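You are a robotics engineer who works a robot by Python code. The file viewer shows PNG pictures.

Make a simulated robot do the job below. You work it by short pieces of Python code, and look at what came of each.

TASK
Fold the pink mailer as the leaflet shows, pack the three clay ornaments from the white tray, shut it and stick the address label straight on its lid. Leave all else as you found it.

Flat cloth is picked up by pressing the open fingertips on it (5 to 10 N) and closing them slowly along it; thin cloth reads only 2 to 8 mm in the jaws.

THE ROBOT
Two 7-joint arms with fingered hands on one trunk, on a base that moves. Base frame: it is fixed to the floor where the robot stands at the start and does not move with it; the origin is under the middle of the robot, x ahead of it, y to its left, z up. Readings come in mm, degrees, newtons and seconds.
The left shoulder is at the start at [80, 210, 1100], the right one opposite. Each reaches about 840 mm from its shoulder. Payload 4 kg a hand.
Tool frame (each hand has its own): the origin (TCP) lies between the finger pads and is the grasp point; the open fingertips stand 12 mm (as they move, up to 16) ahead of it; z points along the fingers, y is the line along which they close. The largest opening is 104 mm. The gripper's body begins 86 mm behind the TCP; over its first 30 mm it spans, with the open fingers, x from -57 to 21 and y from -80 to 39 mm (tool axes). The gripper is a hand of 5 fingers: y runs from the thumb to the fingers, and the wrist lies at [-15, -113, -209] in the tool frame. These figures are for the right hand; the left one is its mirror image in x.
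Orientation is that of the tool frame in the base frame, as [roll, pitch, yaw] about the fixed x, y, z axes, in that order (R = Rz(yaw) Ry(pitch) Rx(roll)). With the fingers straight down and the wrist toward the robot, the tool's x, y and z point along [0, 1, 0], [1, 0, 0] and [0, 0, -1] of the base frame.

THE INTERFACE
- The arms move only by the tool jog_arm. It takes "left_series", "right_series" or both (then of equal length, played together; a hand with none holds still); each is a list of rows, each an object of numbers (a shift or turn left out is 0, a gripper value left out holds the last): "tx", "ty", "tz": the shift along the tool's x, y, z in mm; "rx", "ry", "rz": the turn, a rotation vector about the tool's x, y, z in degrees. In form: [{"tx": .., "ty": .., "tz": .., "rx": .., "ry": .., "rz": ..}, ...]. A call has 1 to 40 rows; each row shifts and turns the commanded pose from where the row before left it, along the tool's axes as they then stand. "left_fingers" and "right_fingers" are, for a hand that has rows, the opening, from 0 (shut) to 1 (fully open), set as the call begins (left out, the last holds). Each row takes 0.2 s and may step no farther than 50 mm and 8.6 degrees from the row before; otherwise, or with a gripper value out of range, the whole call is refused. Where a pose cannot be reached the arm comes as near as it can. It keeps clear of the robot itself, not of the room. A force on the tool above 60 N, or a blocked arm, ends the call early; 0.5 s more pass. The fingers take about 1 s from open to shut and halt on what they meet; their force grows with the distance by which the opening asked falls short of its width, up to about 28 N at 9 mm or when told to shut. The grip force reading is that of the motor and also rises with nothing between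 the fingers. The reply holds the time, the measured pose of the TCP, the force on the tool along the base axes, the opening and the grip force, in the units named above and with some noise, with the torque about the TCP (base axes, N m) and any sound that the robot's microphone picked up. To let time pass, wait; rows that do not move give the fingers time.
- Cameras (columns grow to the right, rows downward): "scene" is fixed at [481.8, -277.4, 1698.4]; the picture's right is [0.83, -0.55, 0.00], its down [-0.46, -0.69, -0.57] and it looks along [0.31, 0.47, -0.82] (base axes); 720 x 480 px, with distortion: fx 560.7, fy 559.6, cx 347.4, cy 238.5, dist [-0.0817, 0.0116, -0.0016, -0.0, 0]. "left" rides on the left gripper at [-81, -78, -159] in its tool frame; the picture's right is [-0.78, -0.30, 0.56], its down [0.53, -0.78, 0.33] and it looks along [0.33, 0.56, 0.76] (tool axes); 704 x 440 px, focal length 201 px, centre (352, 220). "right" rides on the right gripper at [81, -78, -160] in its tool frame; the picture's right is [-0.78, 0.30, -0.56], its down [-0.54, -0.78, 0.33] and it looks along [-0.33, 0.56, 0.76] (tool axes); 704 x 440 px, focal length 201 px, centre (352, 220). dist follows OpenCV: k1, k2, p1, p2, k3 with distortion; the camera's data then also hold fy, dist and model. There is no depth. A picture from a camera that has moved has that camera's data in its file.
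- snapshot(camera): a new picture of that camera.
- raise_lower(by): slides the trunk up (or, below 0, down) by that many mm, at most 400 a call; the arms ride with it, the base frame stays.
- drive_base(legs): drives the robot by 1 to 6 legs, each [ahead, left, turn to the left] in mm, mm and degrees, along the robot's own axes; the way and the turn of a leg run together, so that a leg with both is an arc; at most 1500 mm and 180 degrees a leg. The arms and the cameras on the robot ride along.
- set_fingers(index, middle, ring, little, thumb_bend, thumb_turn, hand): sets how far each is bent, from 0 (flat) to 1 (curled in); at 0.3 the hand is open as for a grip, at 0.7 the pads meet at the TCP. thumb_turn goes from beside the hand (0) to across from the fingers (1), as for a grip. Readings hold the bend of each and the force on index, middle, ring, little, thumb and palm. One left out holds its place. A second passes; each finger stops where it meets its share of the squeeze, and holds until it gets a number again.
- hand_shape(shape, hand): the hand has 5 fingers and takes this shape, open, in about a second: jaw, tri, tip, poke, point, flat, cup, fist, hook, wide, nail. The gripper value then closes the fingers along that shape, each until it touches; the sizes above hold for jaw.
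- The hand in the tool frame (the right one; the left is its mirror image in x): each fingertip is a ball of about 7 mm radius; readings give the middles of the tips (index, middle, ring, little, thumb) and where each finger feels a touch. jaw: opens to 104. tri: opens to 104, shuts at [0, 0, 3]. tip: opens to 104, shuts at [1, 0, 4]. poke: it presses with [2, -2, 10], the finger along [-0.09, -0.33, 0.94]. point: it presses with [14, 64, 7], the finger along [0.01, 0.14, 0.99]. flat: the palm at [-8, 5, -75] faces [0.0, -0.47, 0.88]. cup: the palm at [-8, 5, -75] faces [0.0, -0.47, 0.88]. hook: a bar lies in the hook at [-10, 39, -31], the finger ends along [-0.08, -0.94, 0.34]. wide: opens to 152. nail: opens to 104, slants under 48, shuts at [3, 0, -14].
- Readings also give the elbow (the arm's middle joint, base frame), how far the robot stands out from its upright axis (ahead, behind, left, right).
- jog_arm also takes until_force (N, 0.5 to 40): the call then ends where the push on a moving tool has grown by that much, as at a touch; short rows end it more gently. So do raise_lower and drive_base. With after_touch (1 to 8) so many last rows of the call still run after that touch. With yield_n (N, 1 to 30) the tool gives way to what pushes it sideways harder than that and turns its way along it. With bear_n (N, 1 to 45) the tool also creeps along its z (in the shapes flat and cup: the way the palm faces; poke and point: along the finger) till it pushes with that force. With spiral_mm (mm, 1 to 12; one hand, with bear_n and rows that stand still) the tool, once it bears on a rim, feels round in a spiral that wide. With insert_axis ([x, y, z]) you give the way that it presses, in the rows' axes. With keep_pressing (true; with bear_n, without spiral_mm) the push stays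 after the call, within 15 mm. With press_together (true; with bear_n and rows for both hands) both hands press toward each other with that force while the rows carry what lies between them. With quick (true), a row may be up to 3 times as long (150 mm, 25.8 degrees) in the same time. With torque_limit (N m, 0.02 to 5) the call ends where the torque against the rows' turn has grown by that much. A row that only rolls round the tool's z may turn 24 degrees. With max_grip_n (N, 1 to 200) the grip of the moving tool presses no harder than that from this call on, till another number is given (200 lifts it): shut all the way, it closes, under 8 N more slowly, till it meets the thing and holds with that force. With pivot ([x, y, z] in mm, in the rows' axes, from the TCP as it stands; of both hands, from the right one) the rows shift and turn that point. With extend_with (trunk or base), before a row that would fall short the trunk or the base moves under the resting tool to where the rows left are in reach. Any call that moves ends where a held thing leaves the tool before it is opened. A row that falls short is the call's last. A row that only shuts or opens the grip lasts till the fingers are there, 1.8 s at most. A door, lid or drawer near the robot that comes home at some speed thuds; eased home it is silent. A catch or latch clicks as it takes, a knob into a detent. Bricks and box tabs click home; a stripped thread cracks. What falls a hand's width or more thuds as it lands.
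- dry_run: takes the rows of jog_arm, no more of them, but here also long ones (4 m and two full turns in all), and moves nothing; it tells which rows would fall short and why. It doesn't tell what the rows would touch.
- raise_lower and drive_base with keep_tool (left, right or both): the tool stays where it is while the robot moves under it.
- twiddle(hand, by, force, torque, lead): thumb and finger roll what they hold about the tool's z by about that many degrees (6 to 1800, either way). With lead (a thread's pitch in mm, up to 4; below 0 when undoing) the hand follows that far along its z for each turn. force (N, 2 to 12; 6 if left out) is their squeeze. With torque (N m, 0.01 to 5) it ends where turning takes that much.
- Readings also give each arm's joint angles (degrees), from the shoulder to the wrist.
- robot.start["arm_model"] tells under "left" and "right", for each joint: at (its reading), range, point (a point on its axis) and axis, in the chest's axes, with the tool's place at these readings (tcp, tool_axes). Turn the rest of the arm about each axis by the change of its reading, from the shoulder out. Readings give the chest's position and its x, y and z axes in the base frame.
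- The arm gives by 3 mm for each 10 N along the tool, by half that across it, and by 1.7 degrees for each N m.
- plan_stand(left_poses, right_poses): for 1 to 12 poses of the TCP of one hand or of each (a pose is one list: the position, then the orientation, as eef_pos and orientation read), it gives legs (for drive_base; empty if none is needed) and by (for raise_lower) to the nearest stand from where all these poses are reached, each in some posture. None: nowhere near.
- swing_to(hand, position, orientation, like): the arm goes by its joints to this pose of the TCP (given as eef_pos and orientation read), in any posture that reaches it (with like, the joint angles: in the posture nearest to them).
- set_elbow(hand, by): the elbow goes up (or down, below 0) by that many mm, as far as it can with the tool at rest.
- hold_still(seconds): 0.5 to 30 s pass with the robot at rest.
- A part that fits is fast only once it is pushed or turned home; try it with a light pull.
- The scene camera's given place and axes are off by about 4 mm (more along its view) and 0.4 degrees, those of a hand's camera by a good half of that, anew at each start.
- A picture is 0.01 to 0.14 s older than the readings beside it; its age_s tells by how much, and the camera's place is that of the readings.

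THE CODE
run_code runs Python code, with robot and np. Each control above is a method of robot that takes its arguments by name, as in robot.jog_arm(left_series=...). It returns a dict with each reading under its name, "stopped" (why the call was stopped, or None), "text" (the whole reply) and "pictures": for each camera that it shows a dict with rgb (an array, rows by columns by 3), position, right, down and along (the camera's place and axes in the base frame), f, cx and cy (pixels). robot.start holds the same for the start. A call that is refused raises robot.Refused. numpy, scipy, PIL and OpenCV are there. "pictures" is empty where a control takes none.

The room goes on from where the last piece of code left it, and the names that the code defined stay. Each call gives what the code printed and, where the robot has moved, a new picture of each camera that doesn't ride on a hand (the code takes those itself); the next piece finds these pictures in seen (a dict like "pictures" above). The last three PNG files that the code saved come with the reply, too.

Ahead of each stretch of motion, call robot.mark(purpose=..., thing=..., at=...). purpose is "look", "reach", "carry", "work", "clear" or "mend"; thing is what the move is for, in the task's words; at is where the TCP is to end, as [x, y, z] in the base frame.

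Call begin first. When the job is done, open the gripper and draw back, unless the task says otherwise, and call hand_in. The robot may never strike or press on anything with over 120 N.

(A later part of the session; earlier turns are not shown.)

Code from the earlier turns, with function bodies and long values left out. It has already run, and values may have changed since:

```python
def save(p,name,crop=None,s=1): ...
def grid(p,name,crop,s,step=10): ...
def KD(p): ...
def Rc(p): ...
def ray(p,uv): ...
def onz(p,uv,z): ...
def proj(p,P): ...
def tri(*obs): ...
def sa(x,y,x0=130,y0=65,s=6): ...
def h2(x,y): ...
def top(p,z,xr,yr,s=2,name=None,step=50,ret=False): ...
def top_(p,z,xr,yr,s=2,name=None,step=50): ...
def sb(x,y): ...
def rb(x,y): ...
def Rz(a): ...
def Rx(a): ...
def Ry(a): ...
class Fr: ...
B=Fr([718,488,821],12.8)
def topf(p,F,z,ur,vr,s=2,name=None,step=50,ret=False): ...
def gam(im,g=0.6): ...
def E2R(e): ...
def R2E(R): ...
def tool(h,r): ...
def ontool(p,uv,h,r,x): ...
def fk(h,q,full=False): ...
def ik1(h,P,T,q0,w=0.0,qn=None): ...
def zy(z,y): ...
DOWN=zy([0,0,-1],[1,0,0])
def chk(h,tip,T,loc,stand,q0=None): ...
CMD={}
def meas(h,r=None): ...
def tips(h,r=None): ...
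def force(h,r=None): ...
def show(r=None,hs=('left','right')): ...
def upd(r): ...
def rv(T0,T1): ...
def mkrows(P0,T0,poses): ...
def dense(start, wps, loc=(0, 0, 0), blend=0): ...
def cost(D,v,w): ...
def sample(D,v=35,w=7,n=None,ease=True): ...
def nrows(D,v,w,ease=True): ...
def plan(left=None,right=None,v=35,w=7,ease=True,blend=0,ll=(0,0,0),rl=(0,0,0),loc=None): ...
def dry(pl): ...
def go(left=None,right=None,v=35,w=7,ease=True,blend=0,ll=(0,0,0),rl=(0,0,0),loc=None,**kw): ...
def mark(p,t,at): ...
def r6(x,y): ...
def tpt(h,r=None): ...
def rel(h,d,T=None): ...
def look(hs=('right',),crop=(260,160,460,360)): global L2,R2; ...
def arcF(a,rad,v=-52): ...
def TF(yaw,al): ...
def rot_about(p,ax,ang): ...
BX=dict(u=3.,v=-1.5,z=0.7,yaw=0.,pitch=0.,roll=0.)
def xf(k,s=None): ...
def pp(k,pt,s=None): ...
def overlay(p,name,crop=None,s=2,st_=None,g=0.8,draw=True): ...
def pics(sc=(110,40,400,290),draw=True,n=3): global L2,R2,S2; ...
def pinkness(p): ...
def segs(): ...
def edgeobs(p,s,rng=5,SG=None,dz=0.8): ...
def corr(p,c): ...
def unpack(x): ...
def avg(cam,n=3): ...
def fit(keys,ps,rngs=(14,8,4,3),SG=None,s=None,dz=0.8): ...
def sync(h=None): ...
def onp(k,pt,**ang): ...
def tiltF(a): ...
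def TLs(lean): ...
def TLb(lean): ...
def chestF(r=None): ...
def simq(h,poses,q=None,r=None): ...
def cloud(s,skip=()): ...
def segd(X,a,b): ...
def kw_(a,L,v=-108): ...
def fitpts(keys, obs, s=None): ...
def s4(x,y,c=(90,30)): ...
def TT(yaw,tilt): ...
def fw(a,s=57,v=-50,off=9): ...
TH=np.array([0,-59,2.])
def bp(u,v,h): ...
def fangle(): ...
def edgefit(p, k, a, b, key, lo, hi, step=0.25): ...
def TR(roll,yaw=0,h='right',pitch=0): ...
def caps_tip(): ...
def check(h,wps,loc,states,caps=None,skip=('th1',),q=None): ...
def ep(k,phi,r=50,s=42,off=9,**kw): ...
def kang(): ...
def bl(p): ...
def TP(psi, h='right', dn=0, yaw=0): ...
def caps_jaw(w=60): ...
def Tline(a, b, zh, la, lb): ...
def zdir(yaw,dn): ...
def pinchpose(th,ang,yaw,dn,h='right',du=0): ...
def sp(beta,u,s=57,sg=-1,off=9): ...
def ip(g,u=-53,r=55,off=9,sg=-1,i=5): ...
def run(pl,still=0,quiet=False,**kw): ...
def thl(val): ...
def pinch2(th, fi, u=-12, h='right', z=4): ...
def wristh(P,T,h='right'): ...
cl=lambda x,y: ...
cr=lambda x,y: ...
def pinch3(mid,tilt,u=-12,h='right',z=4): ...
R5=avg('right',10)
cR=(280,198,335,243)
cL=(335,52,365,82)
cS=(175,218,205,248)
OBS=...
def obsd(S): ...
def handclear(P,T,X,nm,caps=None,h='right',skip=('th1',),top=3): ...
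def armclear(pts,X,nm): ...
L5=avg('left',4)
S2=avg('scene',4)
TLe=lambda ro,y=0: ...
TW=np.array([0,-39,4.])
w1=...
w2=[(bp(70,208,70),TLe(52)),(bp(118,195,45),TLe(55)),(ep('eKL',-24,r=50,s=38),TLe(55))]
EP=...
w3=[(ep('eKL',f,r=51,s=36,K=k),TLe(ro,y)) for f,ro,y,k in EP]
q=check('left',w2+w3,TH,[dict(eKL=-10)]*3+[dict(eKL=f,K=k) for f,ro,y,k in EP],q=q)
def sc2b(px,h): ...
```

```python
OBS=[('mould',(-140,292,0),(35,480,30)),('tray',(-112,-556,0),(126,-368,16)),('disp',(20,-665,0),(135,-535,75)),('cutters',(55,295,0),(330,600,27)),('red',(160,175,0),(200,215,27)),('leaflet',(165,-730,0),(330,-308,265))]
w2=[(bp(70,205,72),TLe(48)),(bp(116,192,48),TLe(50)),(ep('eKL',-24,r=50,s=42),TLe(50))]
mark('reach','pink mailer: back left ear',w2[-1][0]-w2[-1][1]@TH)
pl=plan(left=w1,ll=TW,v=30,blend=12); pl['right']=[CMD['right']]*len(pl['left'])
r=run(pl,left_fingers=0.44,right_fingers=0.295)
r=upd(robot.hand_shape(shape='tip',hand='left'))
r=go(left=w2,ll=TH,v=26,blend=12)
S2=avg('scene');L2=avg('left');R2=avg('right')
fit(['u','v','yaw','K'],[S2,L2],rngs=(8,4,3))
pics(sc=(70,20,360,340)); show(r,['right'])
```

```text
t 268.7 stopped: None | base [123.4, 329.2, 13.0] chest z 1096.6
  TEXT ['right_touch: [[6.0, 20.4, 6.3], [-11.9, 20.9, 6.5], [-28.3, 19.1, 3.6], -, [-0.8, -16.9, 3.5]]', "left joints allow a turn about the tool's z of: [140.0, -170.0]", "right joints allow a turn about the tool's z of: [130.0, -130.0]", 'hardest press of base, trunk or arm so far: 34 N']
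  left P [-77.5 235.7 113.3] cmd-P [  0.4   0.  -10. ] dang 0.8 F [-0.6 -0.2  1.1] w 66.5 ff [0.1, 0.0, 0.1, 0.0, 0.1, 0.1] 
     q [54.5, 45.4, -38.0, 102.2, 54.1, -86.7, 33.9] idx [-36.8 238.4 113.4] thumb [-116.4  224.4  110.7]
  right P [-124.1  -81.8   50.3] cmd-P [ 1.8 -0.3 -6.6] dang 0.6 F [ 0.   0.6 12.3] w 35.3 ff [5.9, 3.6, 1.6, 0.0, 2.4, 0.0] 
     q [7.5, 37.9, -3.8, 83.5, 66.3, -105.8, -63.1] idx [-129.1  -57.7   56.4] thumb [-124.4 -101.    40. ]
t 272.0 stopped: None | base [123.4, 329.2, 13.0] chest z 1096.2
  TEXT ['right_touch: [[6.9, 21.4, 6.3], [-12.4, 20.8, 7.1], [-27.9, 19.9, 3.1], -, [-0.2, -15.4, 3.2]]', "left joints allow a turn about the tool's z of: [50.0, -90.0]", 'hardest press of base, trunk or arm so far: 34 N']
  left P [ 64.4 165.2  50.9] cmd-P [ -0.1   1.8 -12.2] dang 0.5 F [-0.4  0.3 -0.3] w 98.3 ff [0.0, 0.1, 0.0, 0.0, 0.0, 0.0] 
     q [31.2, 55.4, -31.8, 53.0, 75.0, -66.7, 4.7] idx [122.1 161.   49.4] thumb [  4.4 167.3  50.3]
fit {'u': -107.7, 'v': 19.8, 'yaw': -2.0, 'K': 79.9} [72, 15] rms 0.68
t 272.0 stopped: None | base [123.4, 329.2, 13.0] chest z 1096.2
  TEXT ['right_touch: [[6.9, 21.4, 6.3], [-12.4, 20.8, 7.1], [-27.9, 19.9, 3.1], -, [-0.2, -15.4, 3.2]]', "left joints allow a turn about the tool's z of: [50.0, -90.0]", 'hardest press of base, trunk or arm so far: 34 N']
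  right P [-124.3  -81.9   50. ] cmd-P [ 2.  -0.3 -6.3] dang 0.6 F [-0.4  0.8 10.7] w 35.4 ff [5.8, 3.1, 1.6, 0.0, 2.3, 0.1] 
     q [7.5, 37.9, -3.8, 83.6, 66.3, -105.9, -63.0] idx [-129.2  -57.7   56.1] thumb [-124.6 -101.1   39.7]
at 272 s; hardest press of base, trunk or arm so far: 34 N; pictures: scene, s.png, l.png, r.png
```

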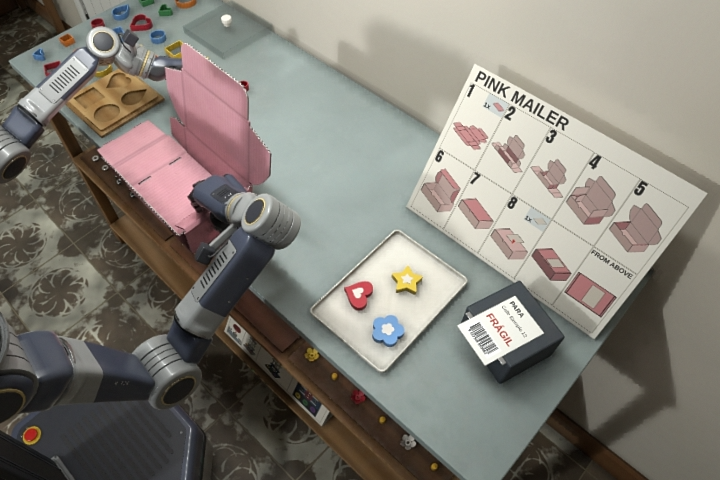

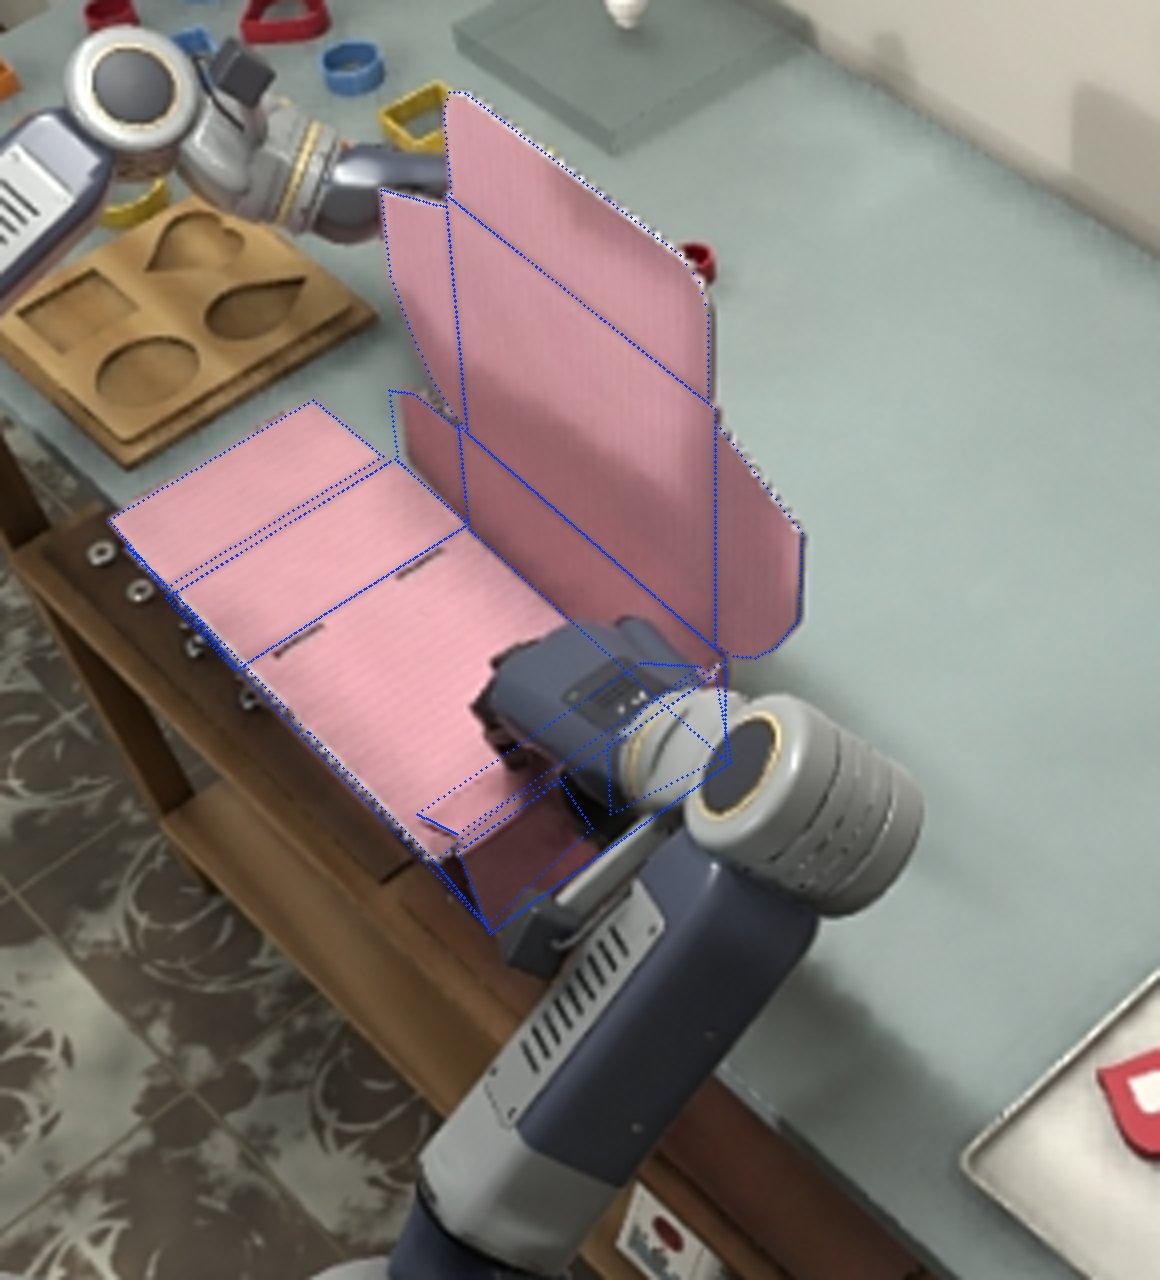

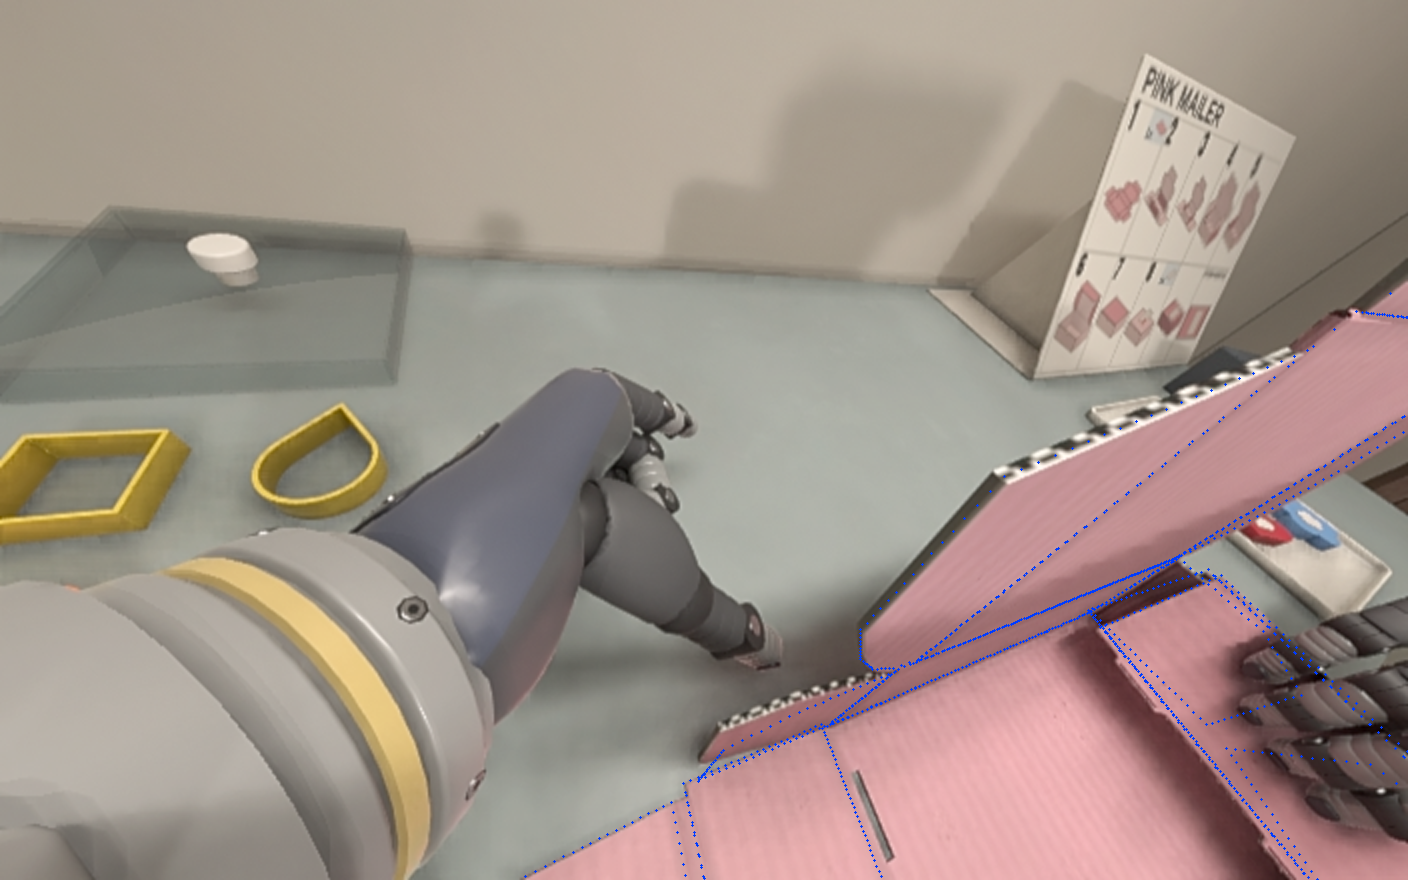

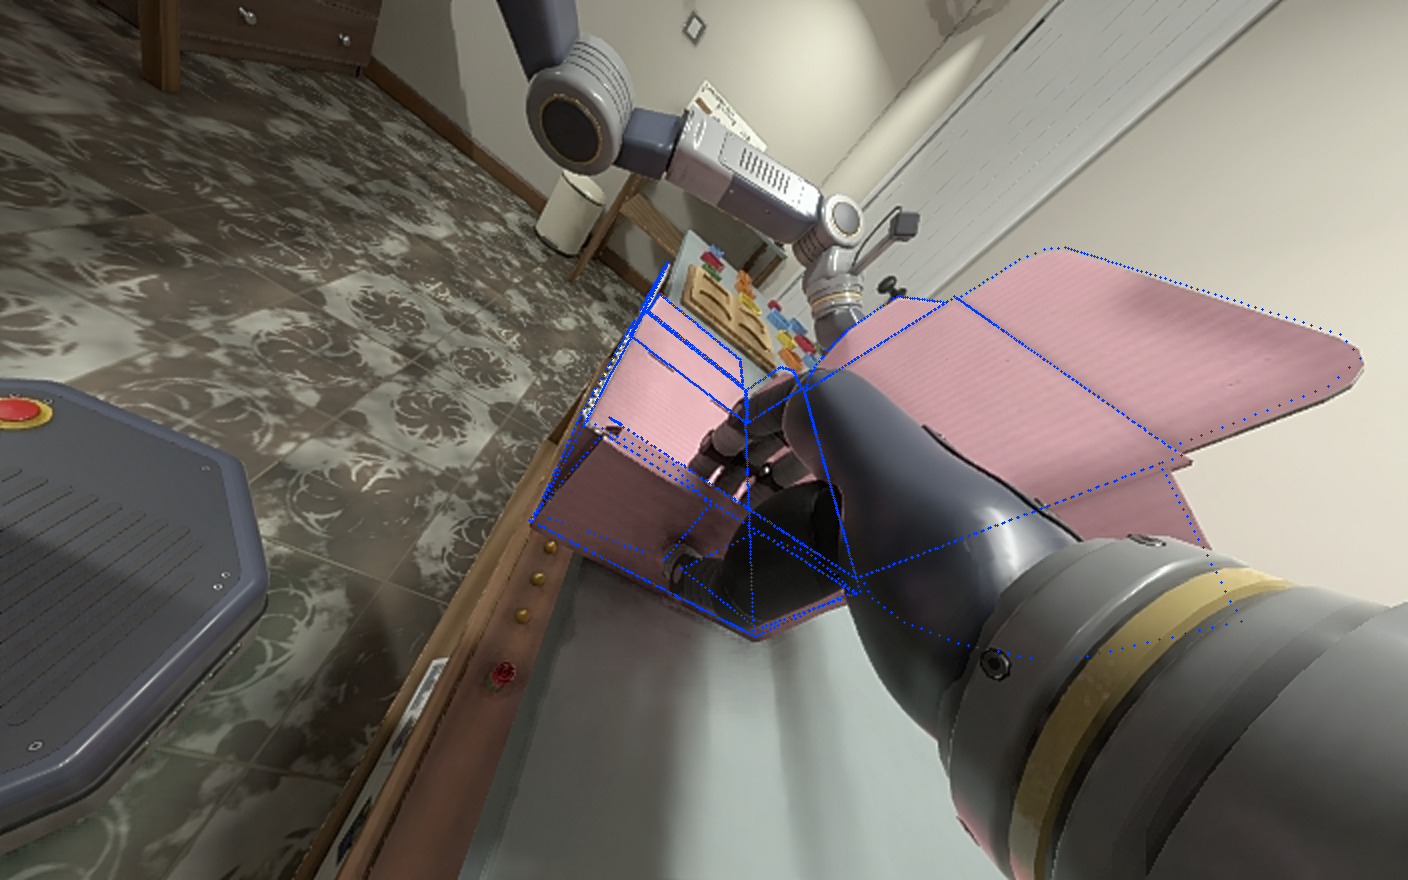

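```python
sync('left')
EP=[(0,50,-2,82),(25,50,-7,83),(50,50,-15,83),(75,47,-25,83),(95,45,-32,82)]
w3=[(ep('eKL',f,r=52,s=40,K=k),TLe(ro,y)) for f,ro,y,k in EP]
mark('work','pink mailer: fold the back left ear in',w3[-1][0]-w3[-1][1]@TH)
r=go(left=w3,ll=TH,v=11,blend=6)
S2=avg('scene');L2=avg('left');R2=avg('right')
BX['eKL']=90
fit(['u','v','yaw','K'],[S2,L2],rngs=(14,8,4,3))
pics(sc=(70,20,360,340)); show(r,['right'])
```

```text
t 274.6 stopped: None | base [123.4, 329.2, 13.0] chest z 1096.7
  TEXT ['left_touch: [-, -, -, -, [-4.7, -68.1, 6.6]]', 'right_touch: [[6.0, 21.3, 5.8], [-12.4, 21.4, 7.0], [-27.6, 19.1, 3.9], -, [-0.8, -16.0, 3.9]]', "left joints allow a turn about the tool's z of: [200.0, -130.0]", 'hardest press of base, trunk or arm so far: 34 N']
  left P [-26.5 165.   47.9] cmd-P [-1.9 -0.9  1.3] dang 0.5 F [ 0.3  0.2 -0.7] w 97.3 ff [0.0, 0.1, 0.1, 0.0, 0.9, 0.0] 
     q [41.5, 27.9, -39.8, 103.1, 26.9, -67.5, 52.9] idx [ 24.6 192.1  46.2] thumb [-78.4 134.9  47.2]
fit {'u': -108.6, 'v': 19.2, 'yaw': -1.8, 'K': 79.8} [65, 6] rms 0.44
t 274.6 stopped: None | base [123.4, 329.2, 13.0] chest z 1096.7
  TEXT ['left_touch: [-, -, -, -, [-4.7, -68.1, 6.6]]', 'right_touch: [[6.0, 21.3, 5.8], [-12.4, 21.4, 7.0], [-27.6, 19.1, 3.9], -, [-0.8, -16.0, 3.9]]', "left joints allow a turn about the tool's z of: [200.0, -130.0]", 'hardest press of base, trunk or arm so far: 34 N']
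  right P [-122.1  -83.    49. ] cmd-P [-0.2  0.8 -5.3] dang 0.6 F [-1.1  1.2 11.6] w 35.4 ff [5.5, 3.1, 1.7, 0.1, 2.5, 0.0] 
     q [7.6, 37.9, -3.8, 83.4, 66.3, -105.9, -63.2] idx [-127.1  -58.9   55.1] thumb [-122.4 -102.2   38.7]
at 275 s; hardest press of base, trunk or arm so far: 34 N; pictures: scene, s.png, l.png, r.png
```

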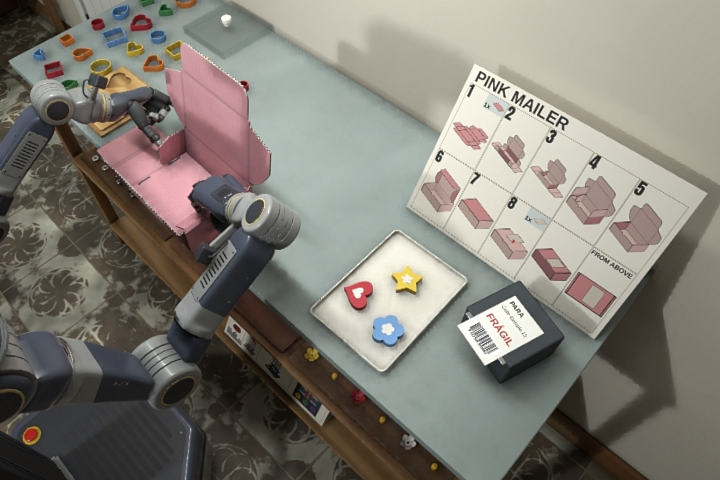

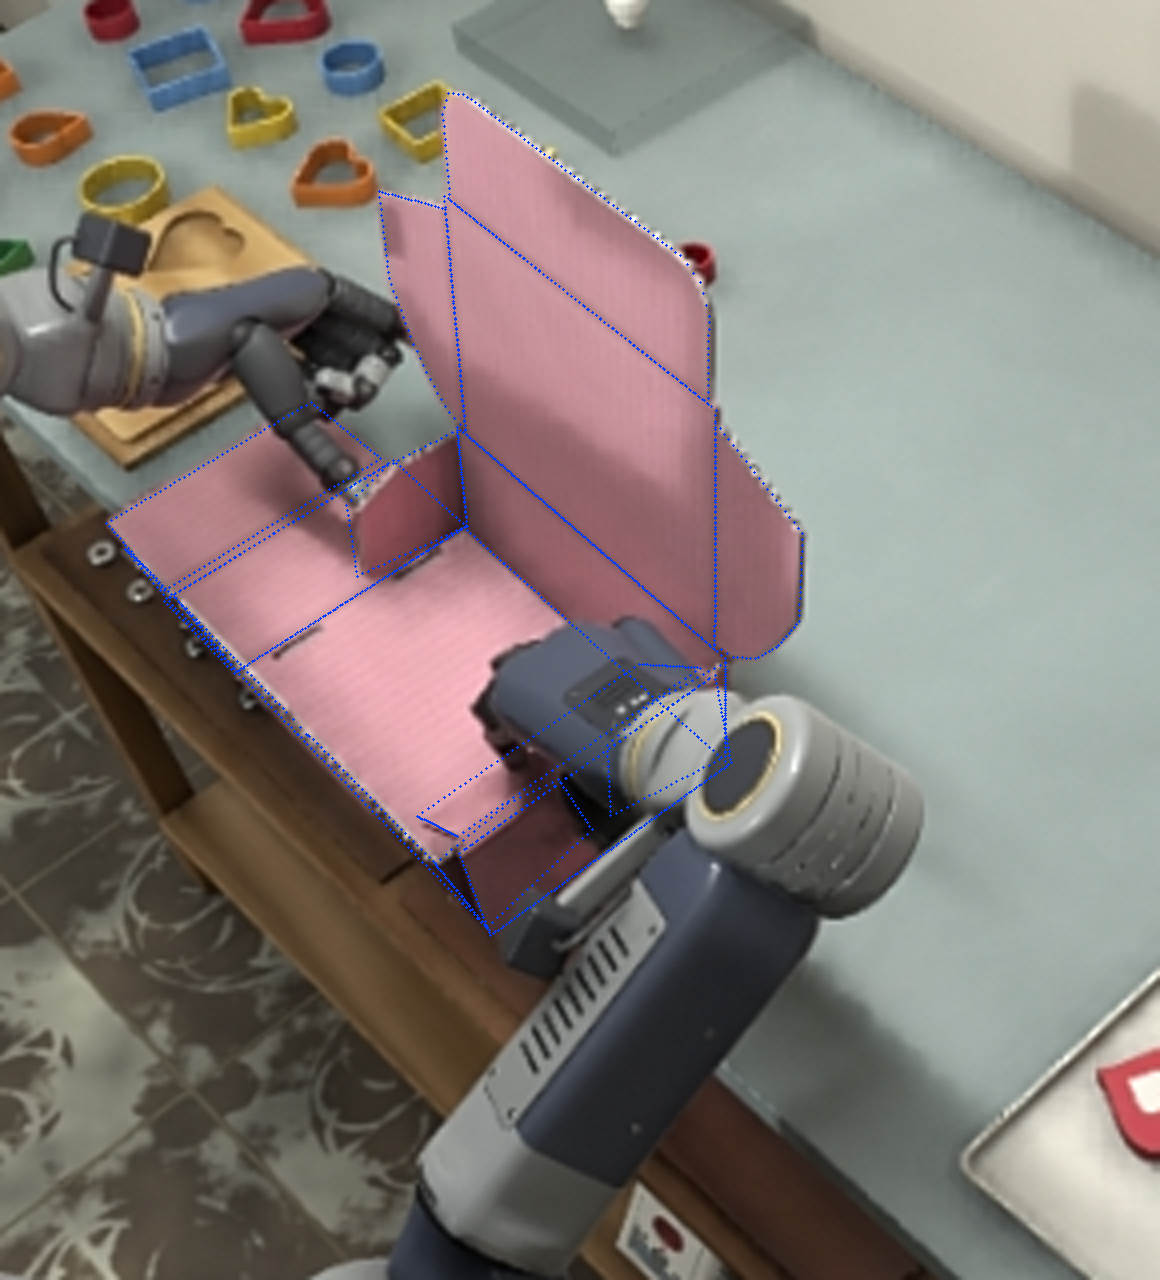

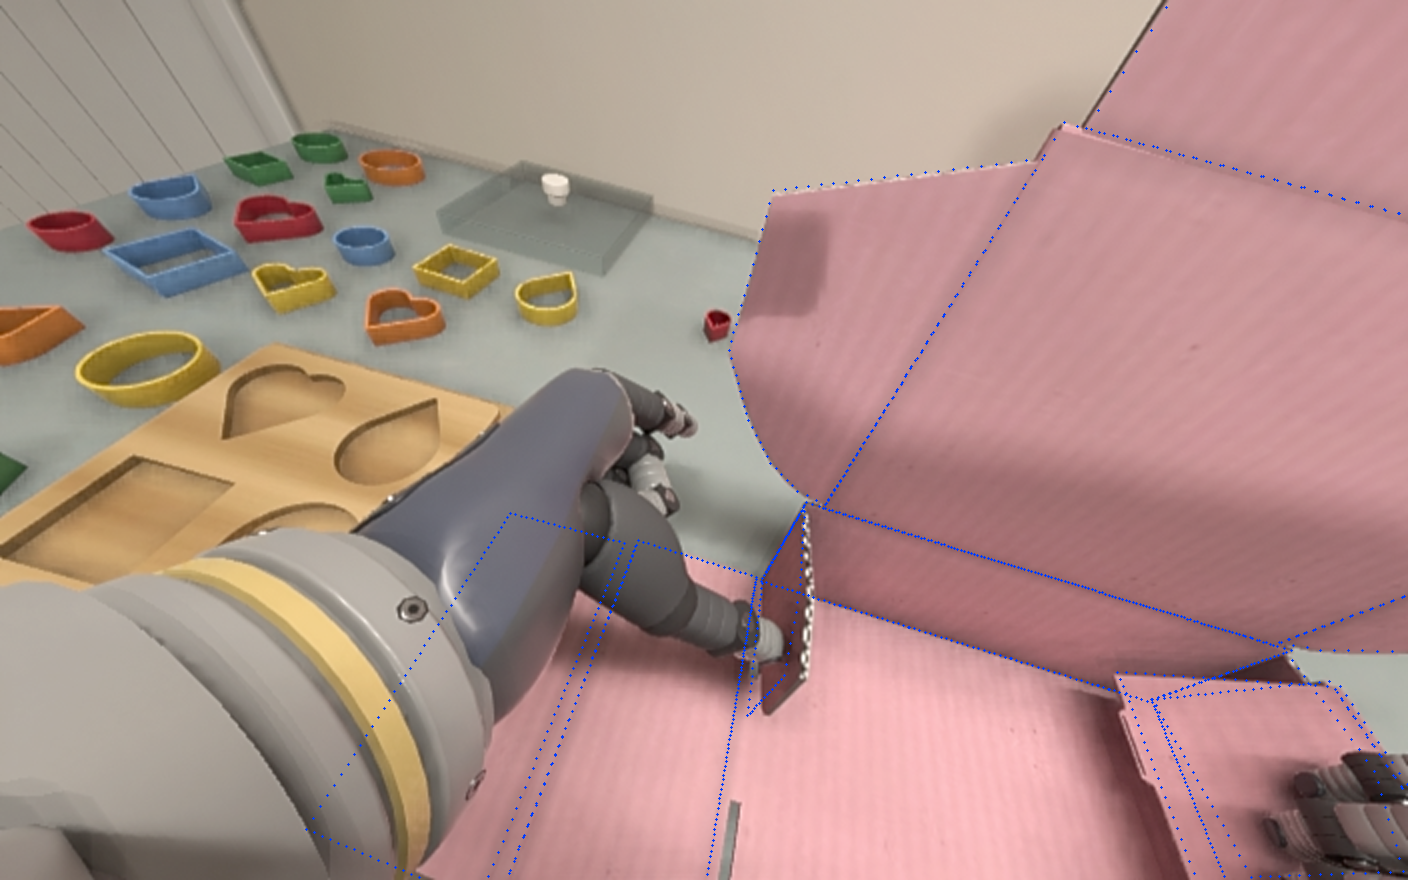

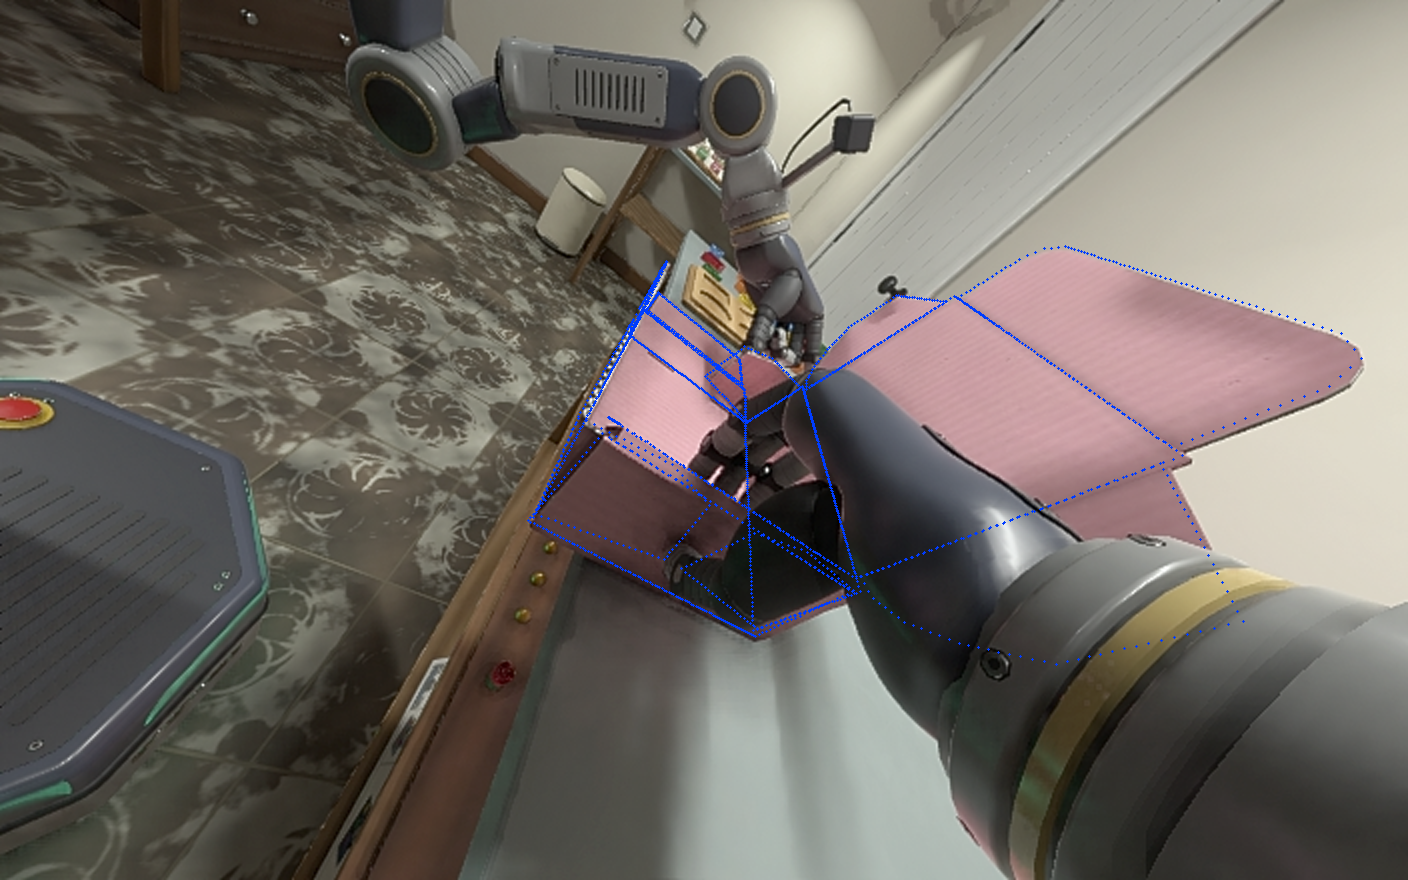

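```python
EP=[(115,42,-38),(132,40,-42),(149,40,-46)]
w3=[(ep('eKL',f,r=52,s=40),TLe(ro,y)) for f,ro,y in EP]
r=go(left=w3,ll=TH,v=11,blend=6,still=1,quiet=True); print(force('left'),r['left_finger forces'],bl(tips('left')[4]))
L3=avg('left',2); print(edgefit(L3,'eKL',(135,152),(138.5,112),'eKL',120,165))
w4=[(ep('eKL',f,r=51,s=40),TLe(ro,y)) for f,ro,y in [(130,40,-42),(108,41,-36),(88,41,-30),(68,41,-26)]]
r=go(left=w4,ll=TH,v=11,blend=6,quiet=True)
w6=[(bp(0,185,50),TLe(39,-22)),(bp(-96,196,45),TLe(35,-20)),(ep('eFL',-20,r=52,s=38),TLe(35,-20))]
BX['eKL']=83
EP=[(10,35,-20,50),(45,35,-20,50),(75,35,-22,50),(95,36,-26,48),(115,36,-30,48),(132,36,-34,50),(150,36,-38,53)]
w7=[(ep('eFL',f,r=rr,s=36),TLe(ro,y)) for f,ro,y,rr in EP]
q=check('left',w6+w7,TH,[dict(eFL=-5)]*3+[dict(eFL=f) for f,*_ in EP])
mark('reach','pink mailer: front left ear',w6[-1][0]-w6[-1][1]@TH)
r=go(left=w6,ll=TH,v=28,blend=12)
S2=avg('scene');L2=avg('left');R2=avg('right')
fit(['u','v','yaw','K'],[S2,L2],rngs=(8,4,3))
pics(sc=(70,20,360,340))
```

```text
[-0.5  0.7 -0.5] [0.1, 0.0, 0.1, 0.0, 0.7, 0.0] [50.8 68.2 47.9]
(np.float64(18.69524182745023), np.float64(156.75))
[-103.  204.   50.] [ 50.  35. -37.  99.  43. -76.  34.] e0 | cur-mould 24 cur2-mould 38 ix1-tab 41 | wr-mould 81, wr-eFL 106
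[-199.  218.   45.] [ 63.  23. -38. 116.  44. -89.  25.] e0 | cur-mould 24 th2-eFL 27 ix1-mould 32 | wr-eFL 117, wr-mould 118
[-208.  178.   34.] [ 61.  16. -42. 120.  37. -87.  27.] e0 | th2-eFL 11 th3-eFL 16 ix1-iL 24 | wr-eFL 89, wr-mould 116
[-182.  182.   36.] [ 58.  22. -42. 115.  38. -84.  30.] e0 | th2-eFL 1 th3-eFL 15 cur-mould 24 | wr-eFL 88, wr-mould 102
[-153.  172.   41.] [ 53.  27. -42. 111.  37. -82.  35.] e0 | th2-eFL 8 th3-eFL 21 ix1-iL 32 | wr-eFL 94, wr-mould 94
[-137.  152.   44.] [ 49.  29. -43. 110.  33. -80.  41.] e0 | th2-eFL 12 th3-eFL 26 ix1-oL 35 | wr-eFL 91, wr-mould 98
[-135.  135.   45.] [ 46.  27. -44. 112.  27. -80.  48.] e0 | th2-eFL 12 th3-eFL 26 ix1-oL 35 | wr-F 80, wr-mould 105
[-137.  118.   45.] [ 44.  25. -46. 114.  20. -81.  54.] e0 | th2-eFL 9 th3-eFL 23 ix2-wL 35 | wr-F 67, wh-F 105
[-141.  104.   44.] [ 41.  24. -47. 117.  13. -82.  60.] e0 | th2-eFL 5 th3-eFL 17 ix1-eKL 27 | wr-F 57, wh-F 100
[-150.   89.   42.] [ 39.  21. -49. 120.   5. -84.  66.] e0 | th2-eFL 1 th3-eFL 9 ix1-eKL 18 | wr-F 51, wh-F 99
t 281.4 stopped: None | base [123.4, 329.2, 13.0] chest z 1096.3
  TEXT ['right_touch: [[6.8, 20.0, 5.7], [-12.8, 19.3, 5.9], [-27.5, 19.2, 3.4], -, [-0.2, -15.9, 5.3]]', "left joints allow a turn about the tool's z of: [210.0, -50.0]", 'hardest press of base, trunk or arm so far: 34 N']
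  left P [-150.7  198.1   35.3] cmd-P [-1.4 -0.4  0.1] dang 0.4 F [-0.5 -0.2  1.1] w 103.2 ff [0.0, 0.1, 0.1, 0.0, 0.0, 0.0] 
     q [60.4, 15.6, -41.1, 120.8, 36.1, -86.6, 27.3] idx [-95.3 214.7  33.2] thumb [-206.4  178.4   33. ]
fit {'u': -107.6, 'v': 19.4, 'yaw': -1.8, 'K': 80.1} [69, 8] rms 0.40
at 281 s; hardest press of base, trunk or arm so far: 34 N; pictures: scene, s.png, l.png, r.png
```

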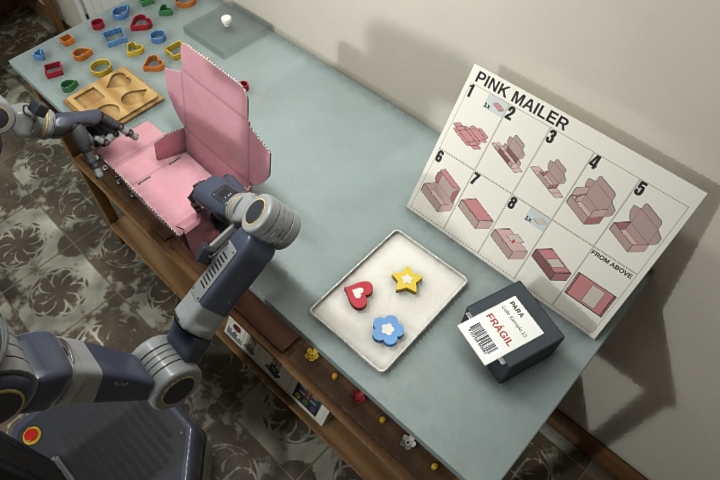

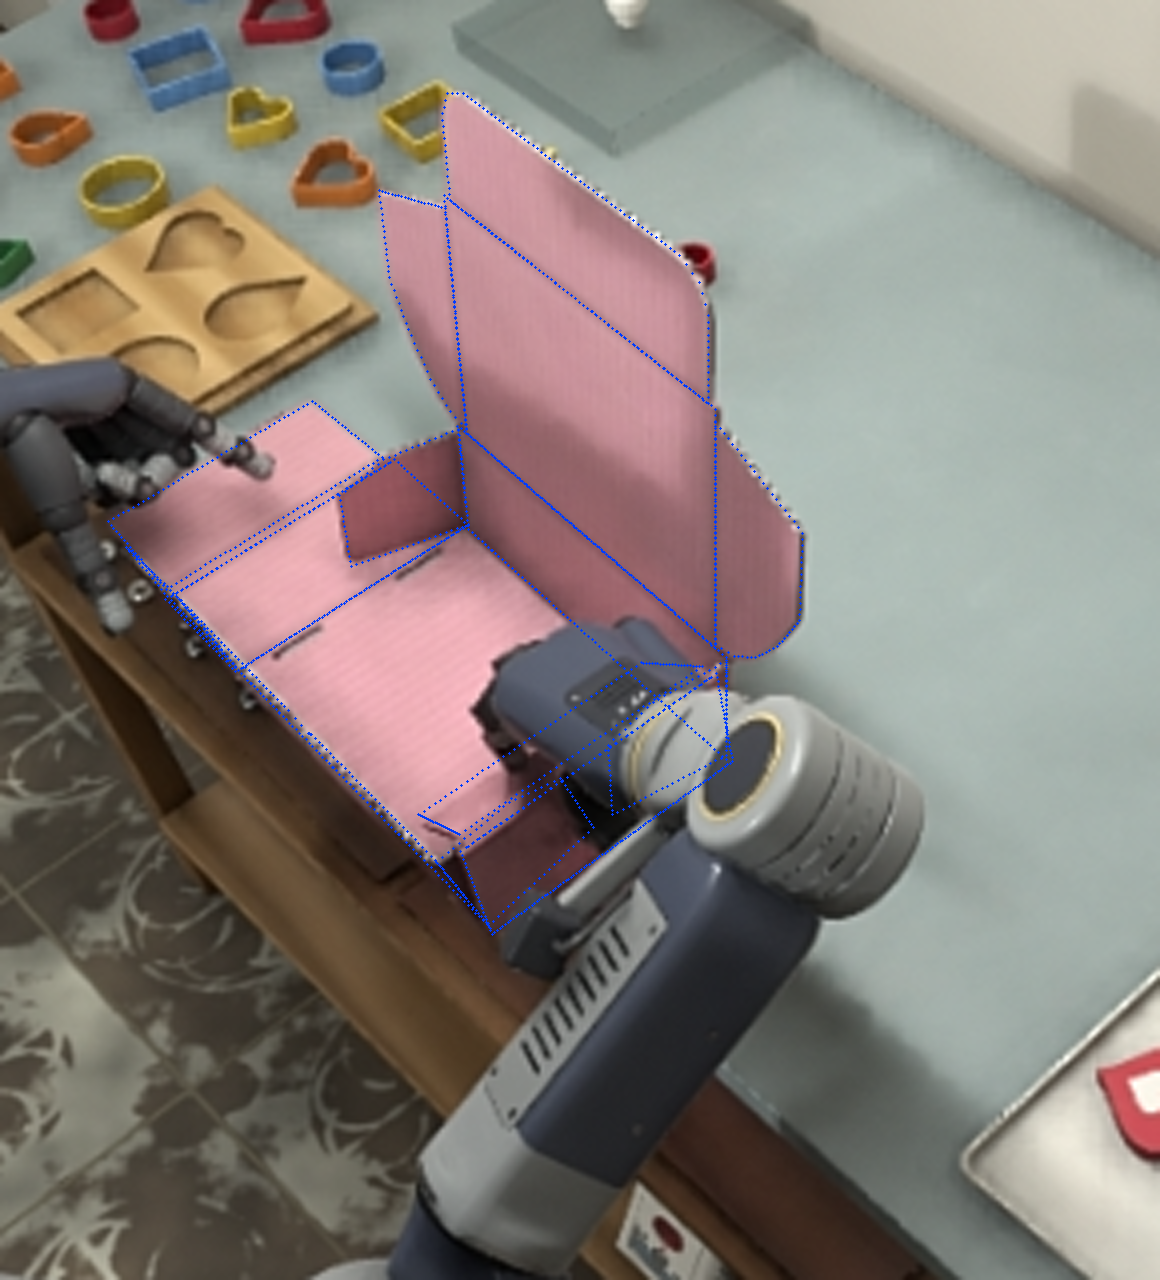

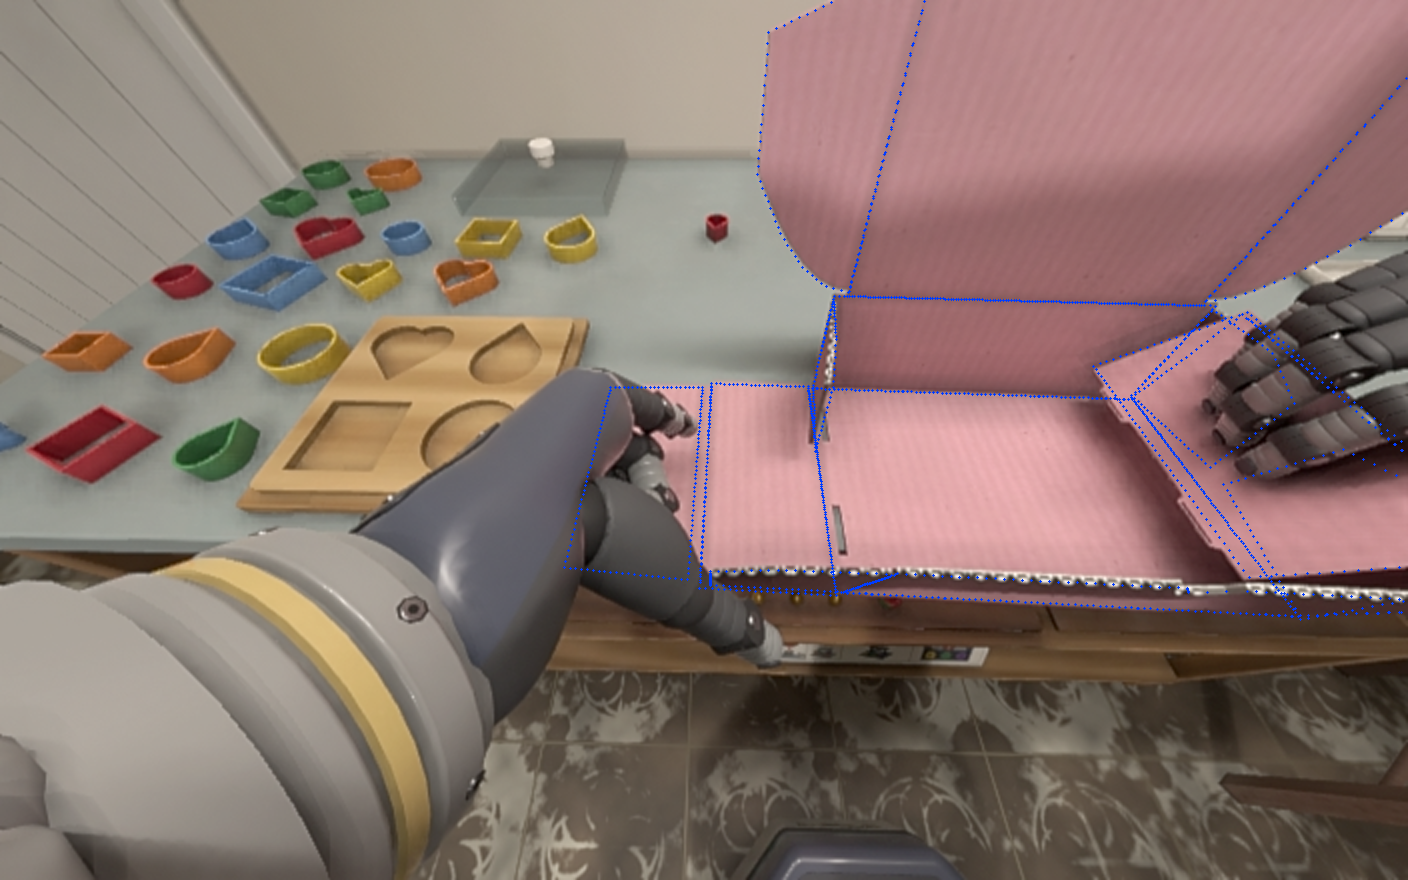

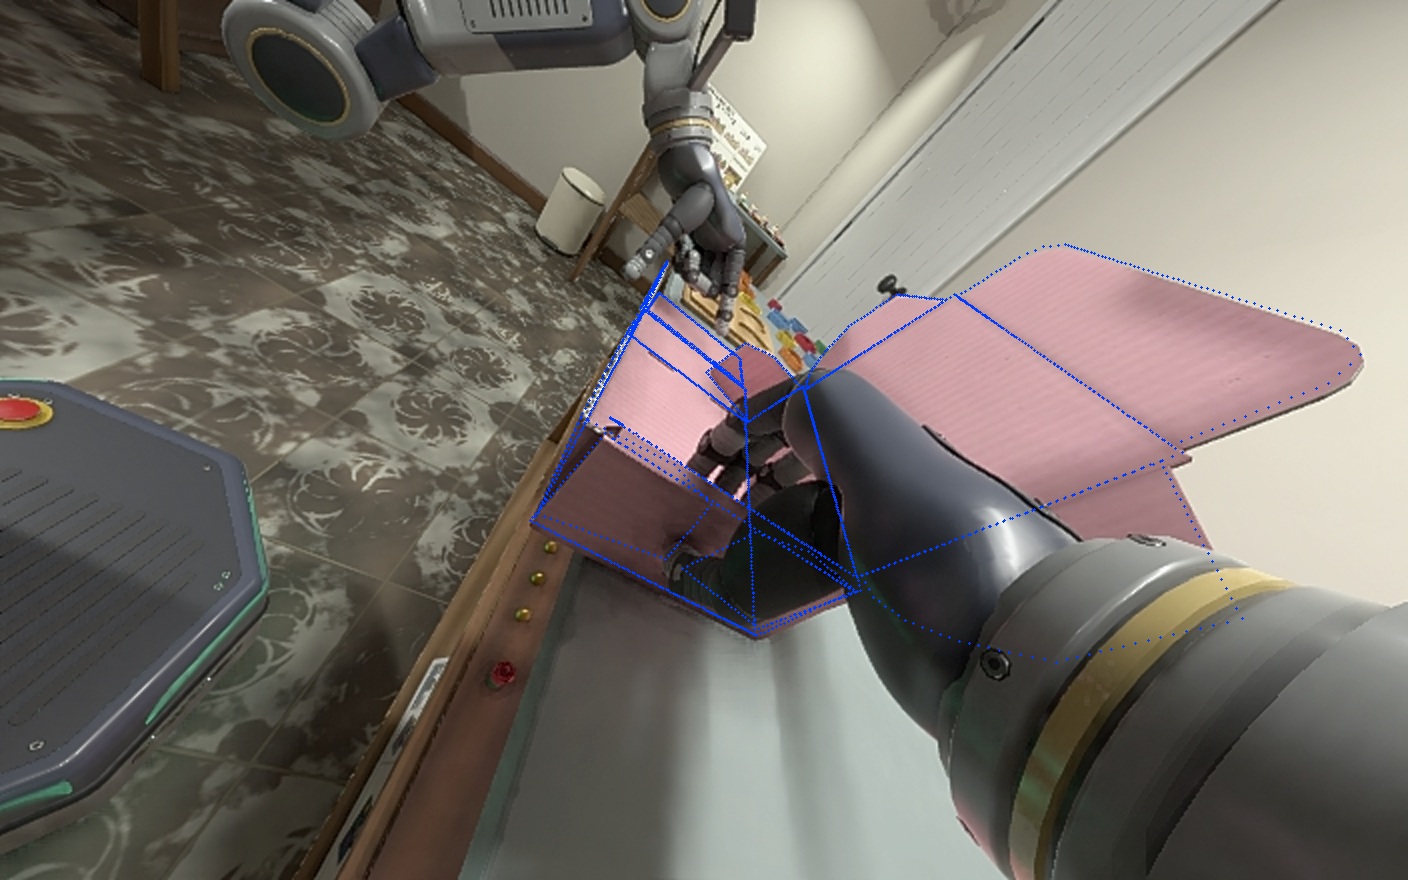

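```python
w7=[(ep('eFL',f,r=rr,s=36),TLe(ro,y)) for f,ro,y,rr in EP]
mark('work','pink mailer: fold the front left ear in',w7[-1][0]-w7[-1][1]@TH)
r=go(left=w7,ll=TH,v=11,blend=6,still=1,quiet=True); print(force('left'),r['left_finger forces'],bl(tips('left')[4]))
L3=avg('left',2); print(edgefit(L3,'F',(-140.5,100),(-140.5,15),'F',65,95),edgefit(L3,'eFL',(-135,152),(-138.5,112),'eFL',120,165))
w4=[(ep('eFL',f,r=51,s=s_),TLe(ro,y)) for f,ro,y,s_ in [(130,36,-34,36),(108,37,-30,36),(88,38,-26,36),(68,42,-22,38)]]
r=go(left=w4,ll=TH,v=11,blend=6,quiet=True)
BX['eFL']=83
S2=avg('scene');L2=avg('left');R2=avg('right')
fit(['u','v','yaw','K'],[S2,L2],rngs=(8,4,3)); print(edgefit(L2,'F',(-140.5,100),(-140.5,15),'F',65,95))
pics(sc=(70,20,360,340)); show(r)
print(r['left_fingertips'])
```

```text
[ 0.7  0.5 -0.6] [0.0, 0.0, 0.0, 0.1, 0.7, 0.1] [-42.1  66.2  40.6]
(np.float64(4.82176532729314), np.float64(65.5)) (np.float64(14.31262426919244), np.float64(164.75))
fit {'u': -104.6, 'v': 18.6, 'yaw': -3.6, 'K': 80.0} [66, 6] rms 0.36
(np.float64(0.0), np.float64(65.0))
t 286.6 stopped: None | base [123.4, 329.2, 13.0] chest z 1096.1
  TEXT ['right_touch: [[5.6, 20.0, 6.4], [-10.7, 19.9, 6.2], [-26.9, 18.6, 3.3], -, [-0.8, -15.9, 4.8]]', "left joints allow a turn about the tool's z of: [200.0, -130.0]", 'hardest press of base, trunk or arm so far: 34 N']
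  left P [-83.1 180.5  47.6] cmd-P [-0.2 -1.  -0.2] dang 0.5 F [ 0.2  0.2 -0.1] w 98.7 ff [0.0, 0.1, 0.1, 0.0, 0.0, 0.0] 
     q [52.3, 25.1, -41.5, 109.4, 38.9, -75.8, 37.6] idx [-28.2 198.7  45.8] thumb [-138.8  157.1   46.4]
  right P [-123.   -82.9   48.5] cmd-P [ 0.7  0.7 -4.8] dang 0.5 F [ 1.2  0.4 10.5] w 33.7 ff [5.4, 2.8, 0.8, 0.1, 3.1, 0.0] 
     q [7.6, 37.9, -3.8, 83.5, 66.1, -105.8, -62.9] idx [-128.3  -59.2   54.1] thumb [-123.4 -102.1   38.2]
[[0.0, 57.8, 3.0], [9.4, -2.6, -46.7], [24.7, -7.3, -55.2], [37.5, -8.9, -61.0], [-1.4, -60.4, 2.3]]
at 287 s; hardest press of base, trunk or arm so far: 34 N; pictures: scene, s.png, l.png, r.png
```

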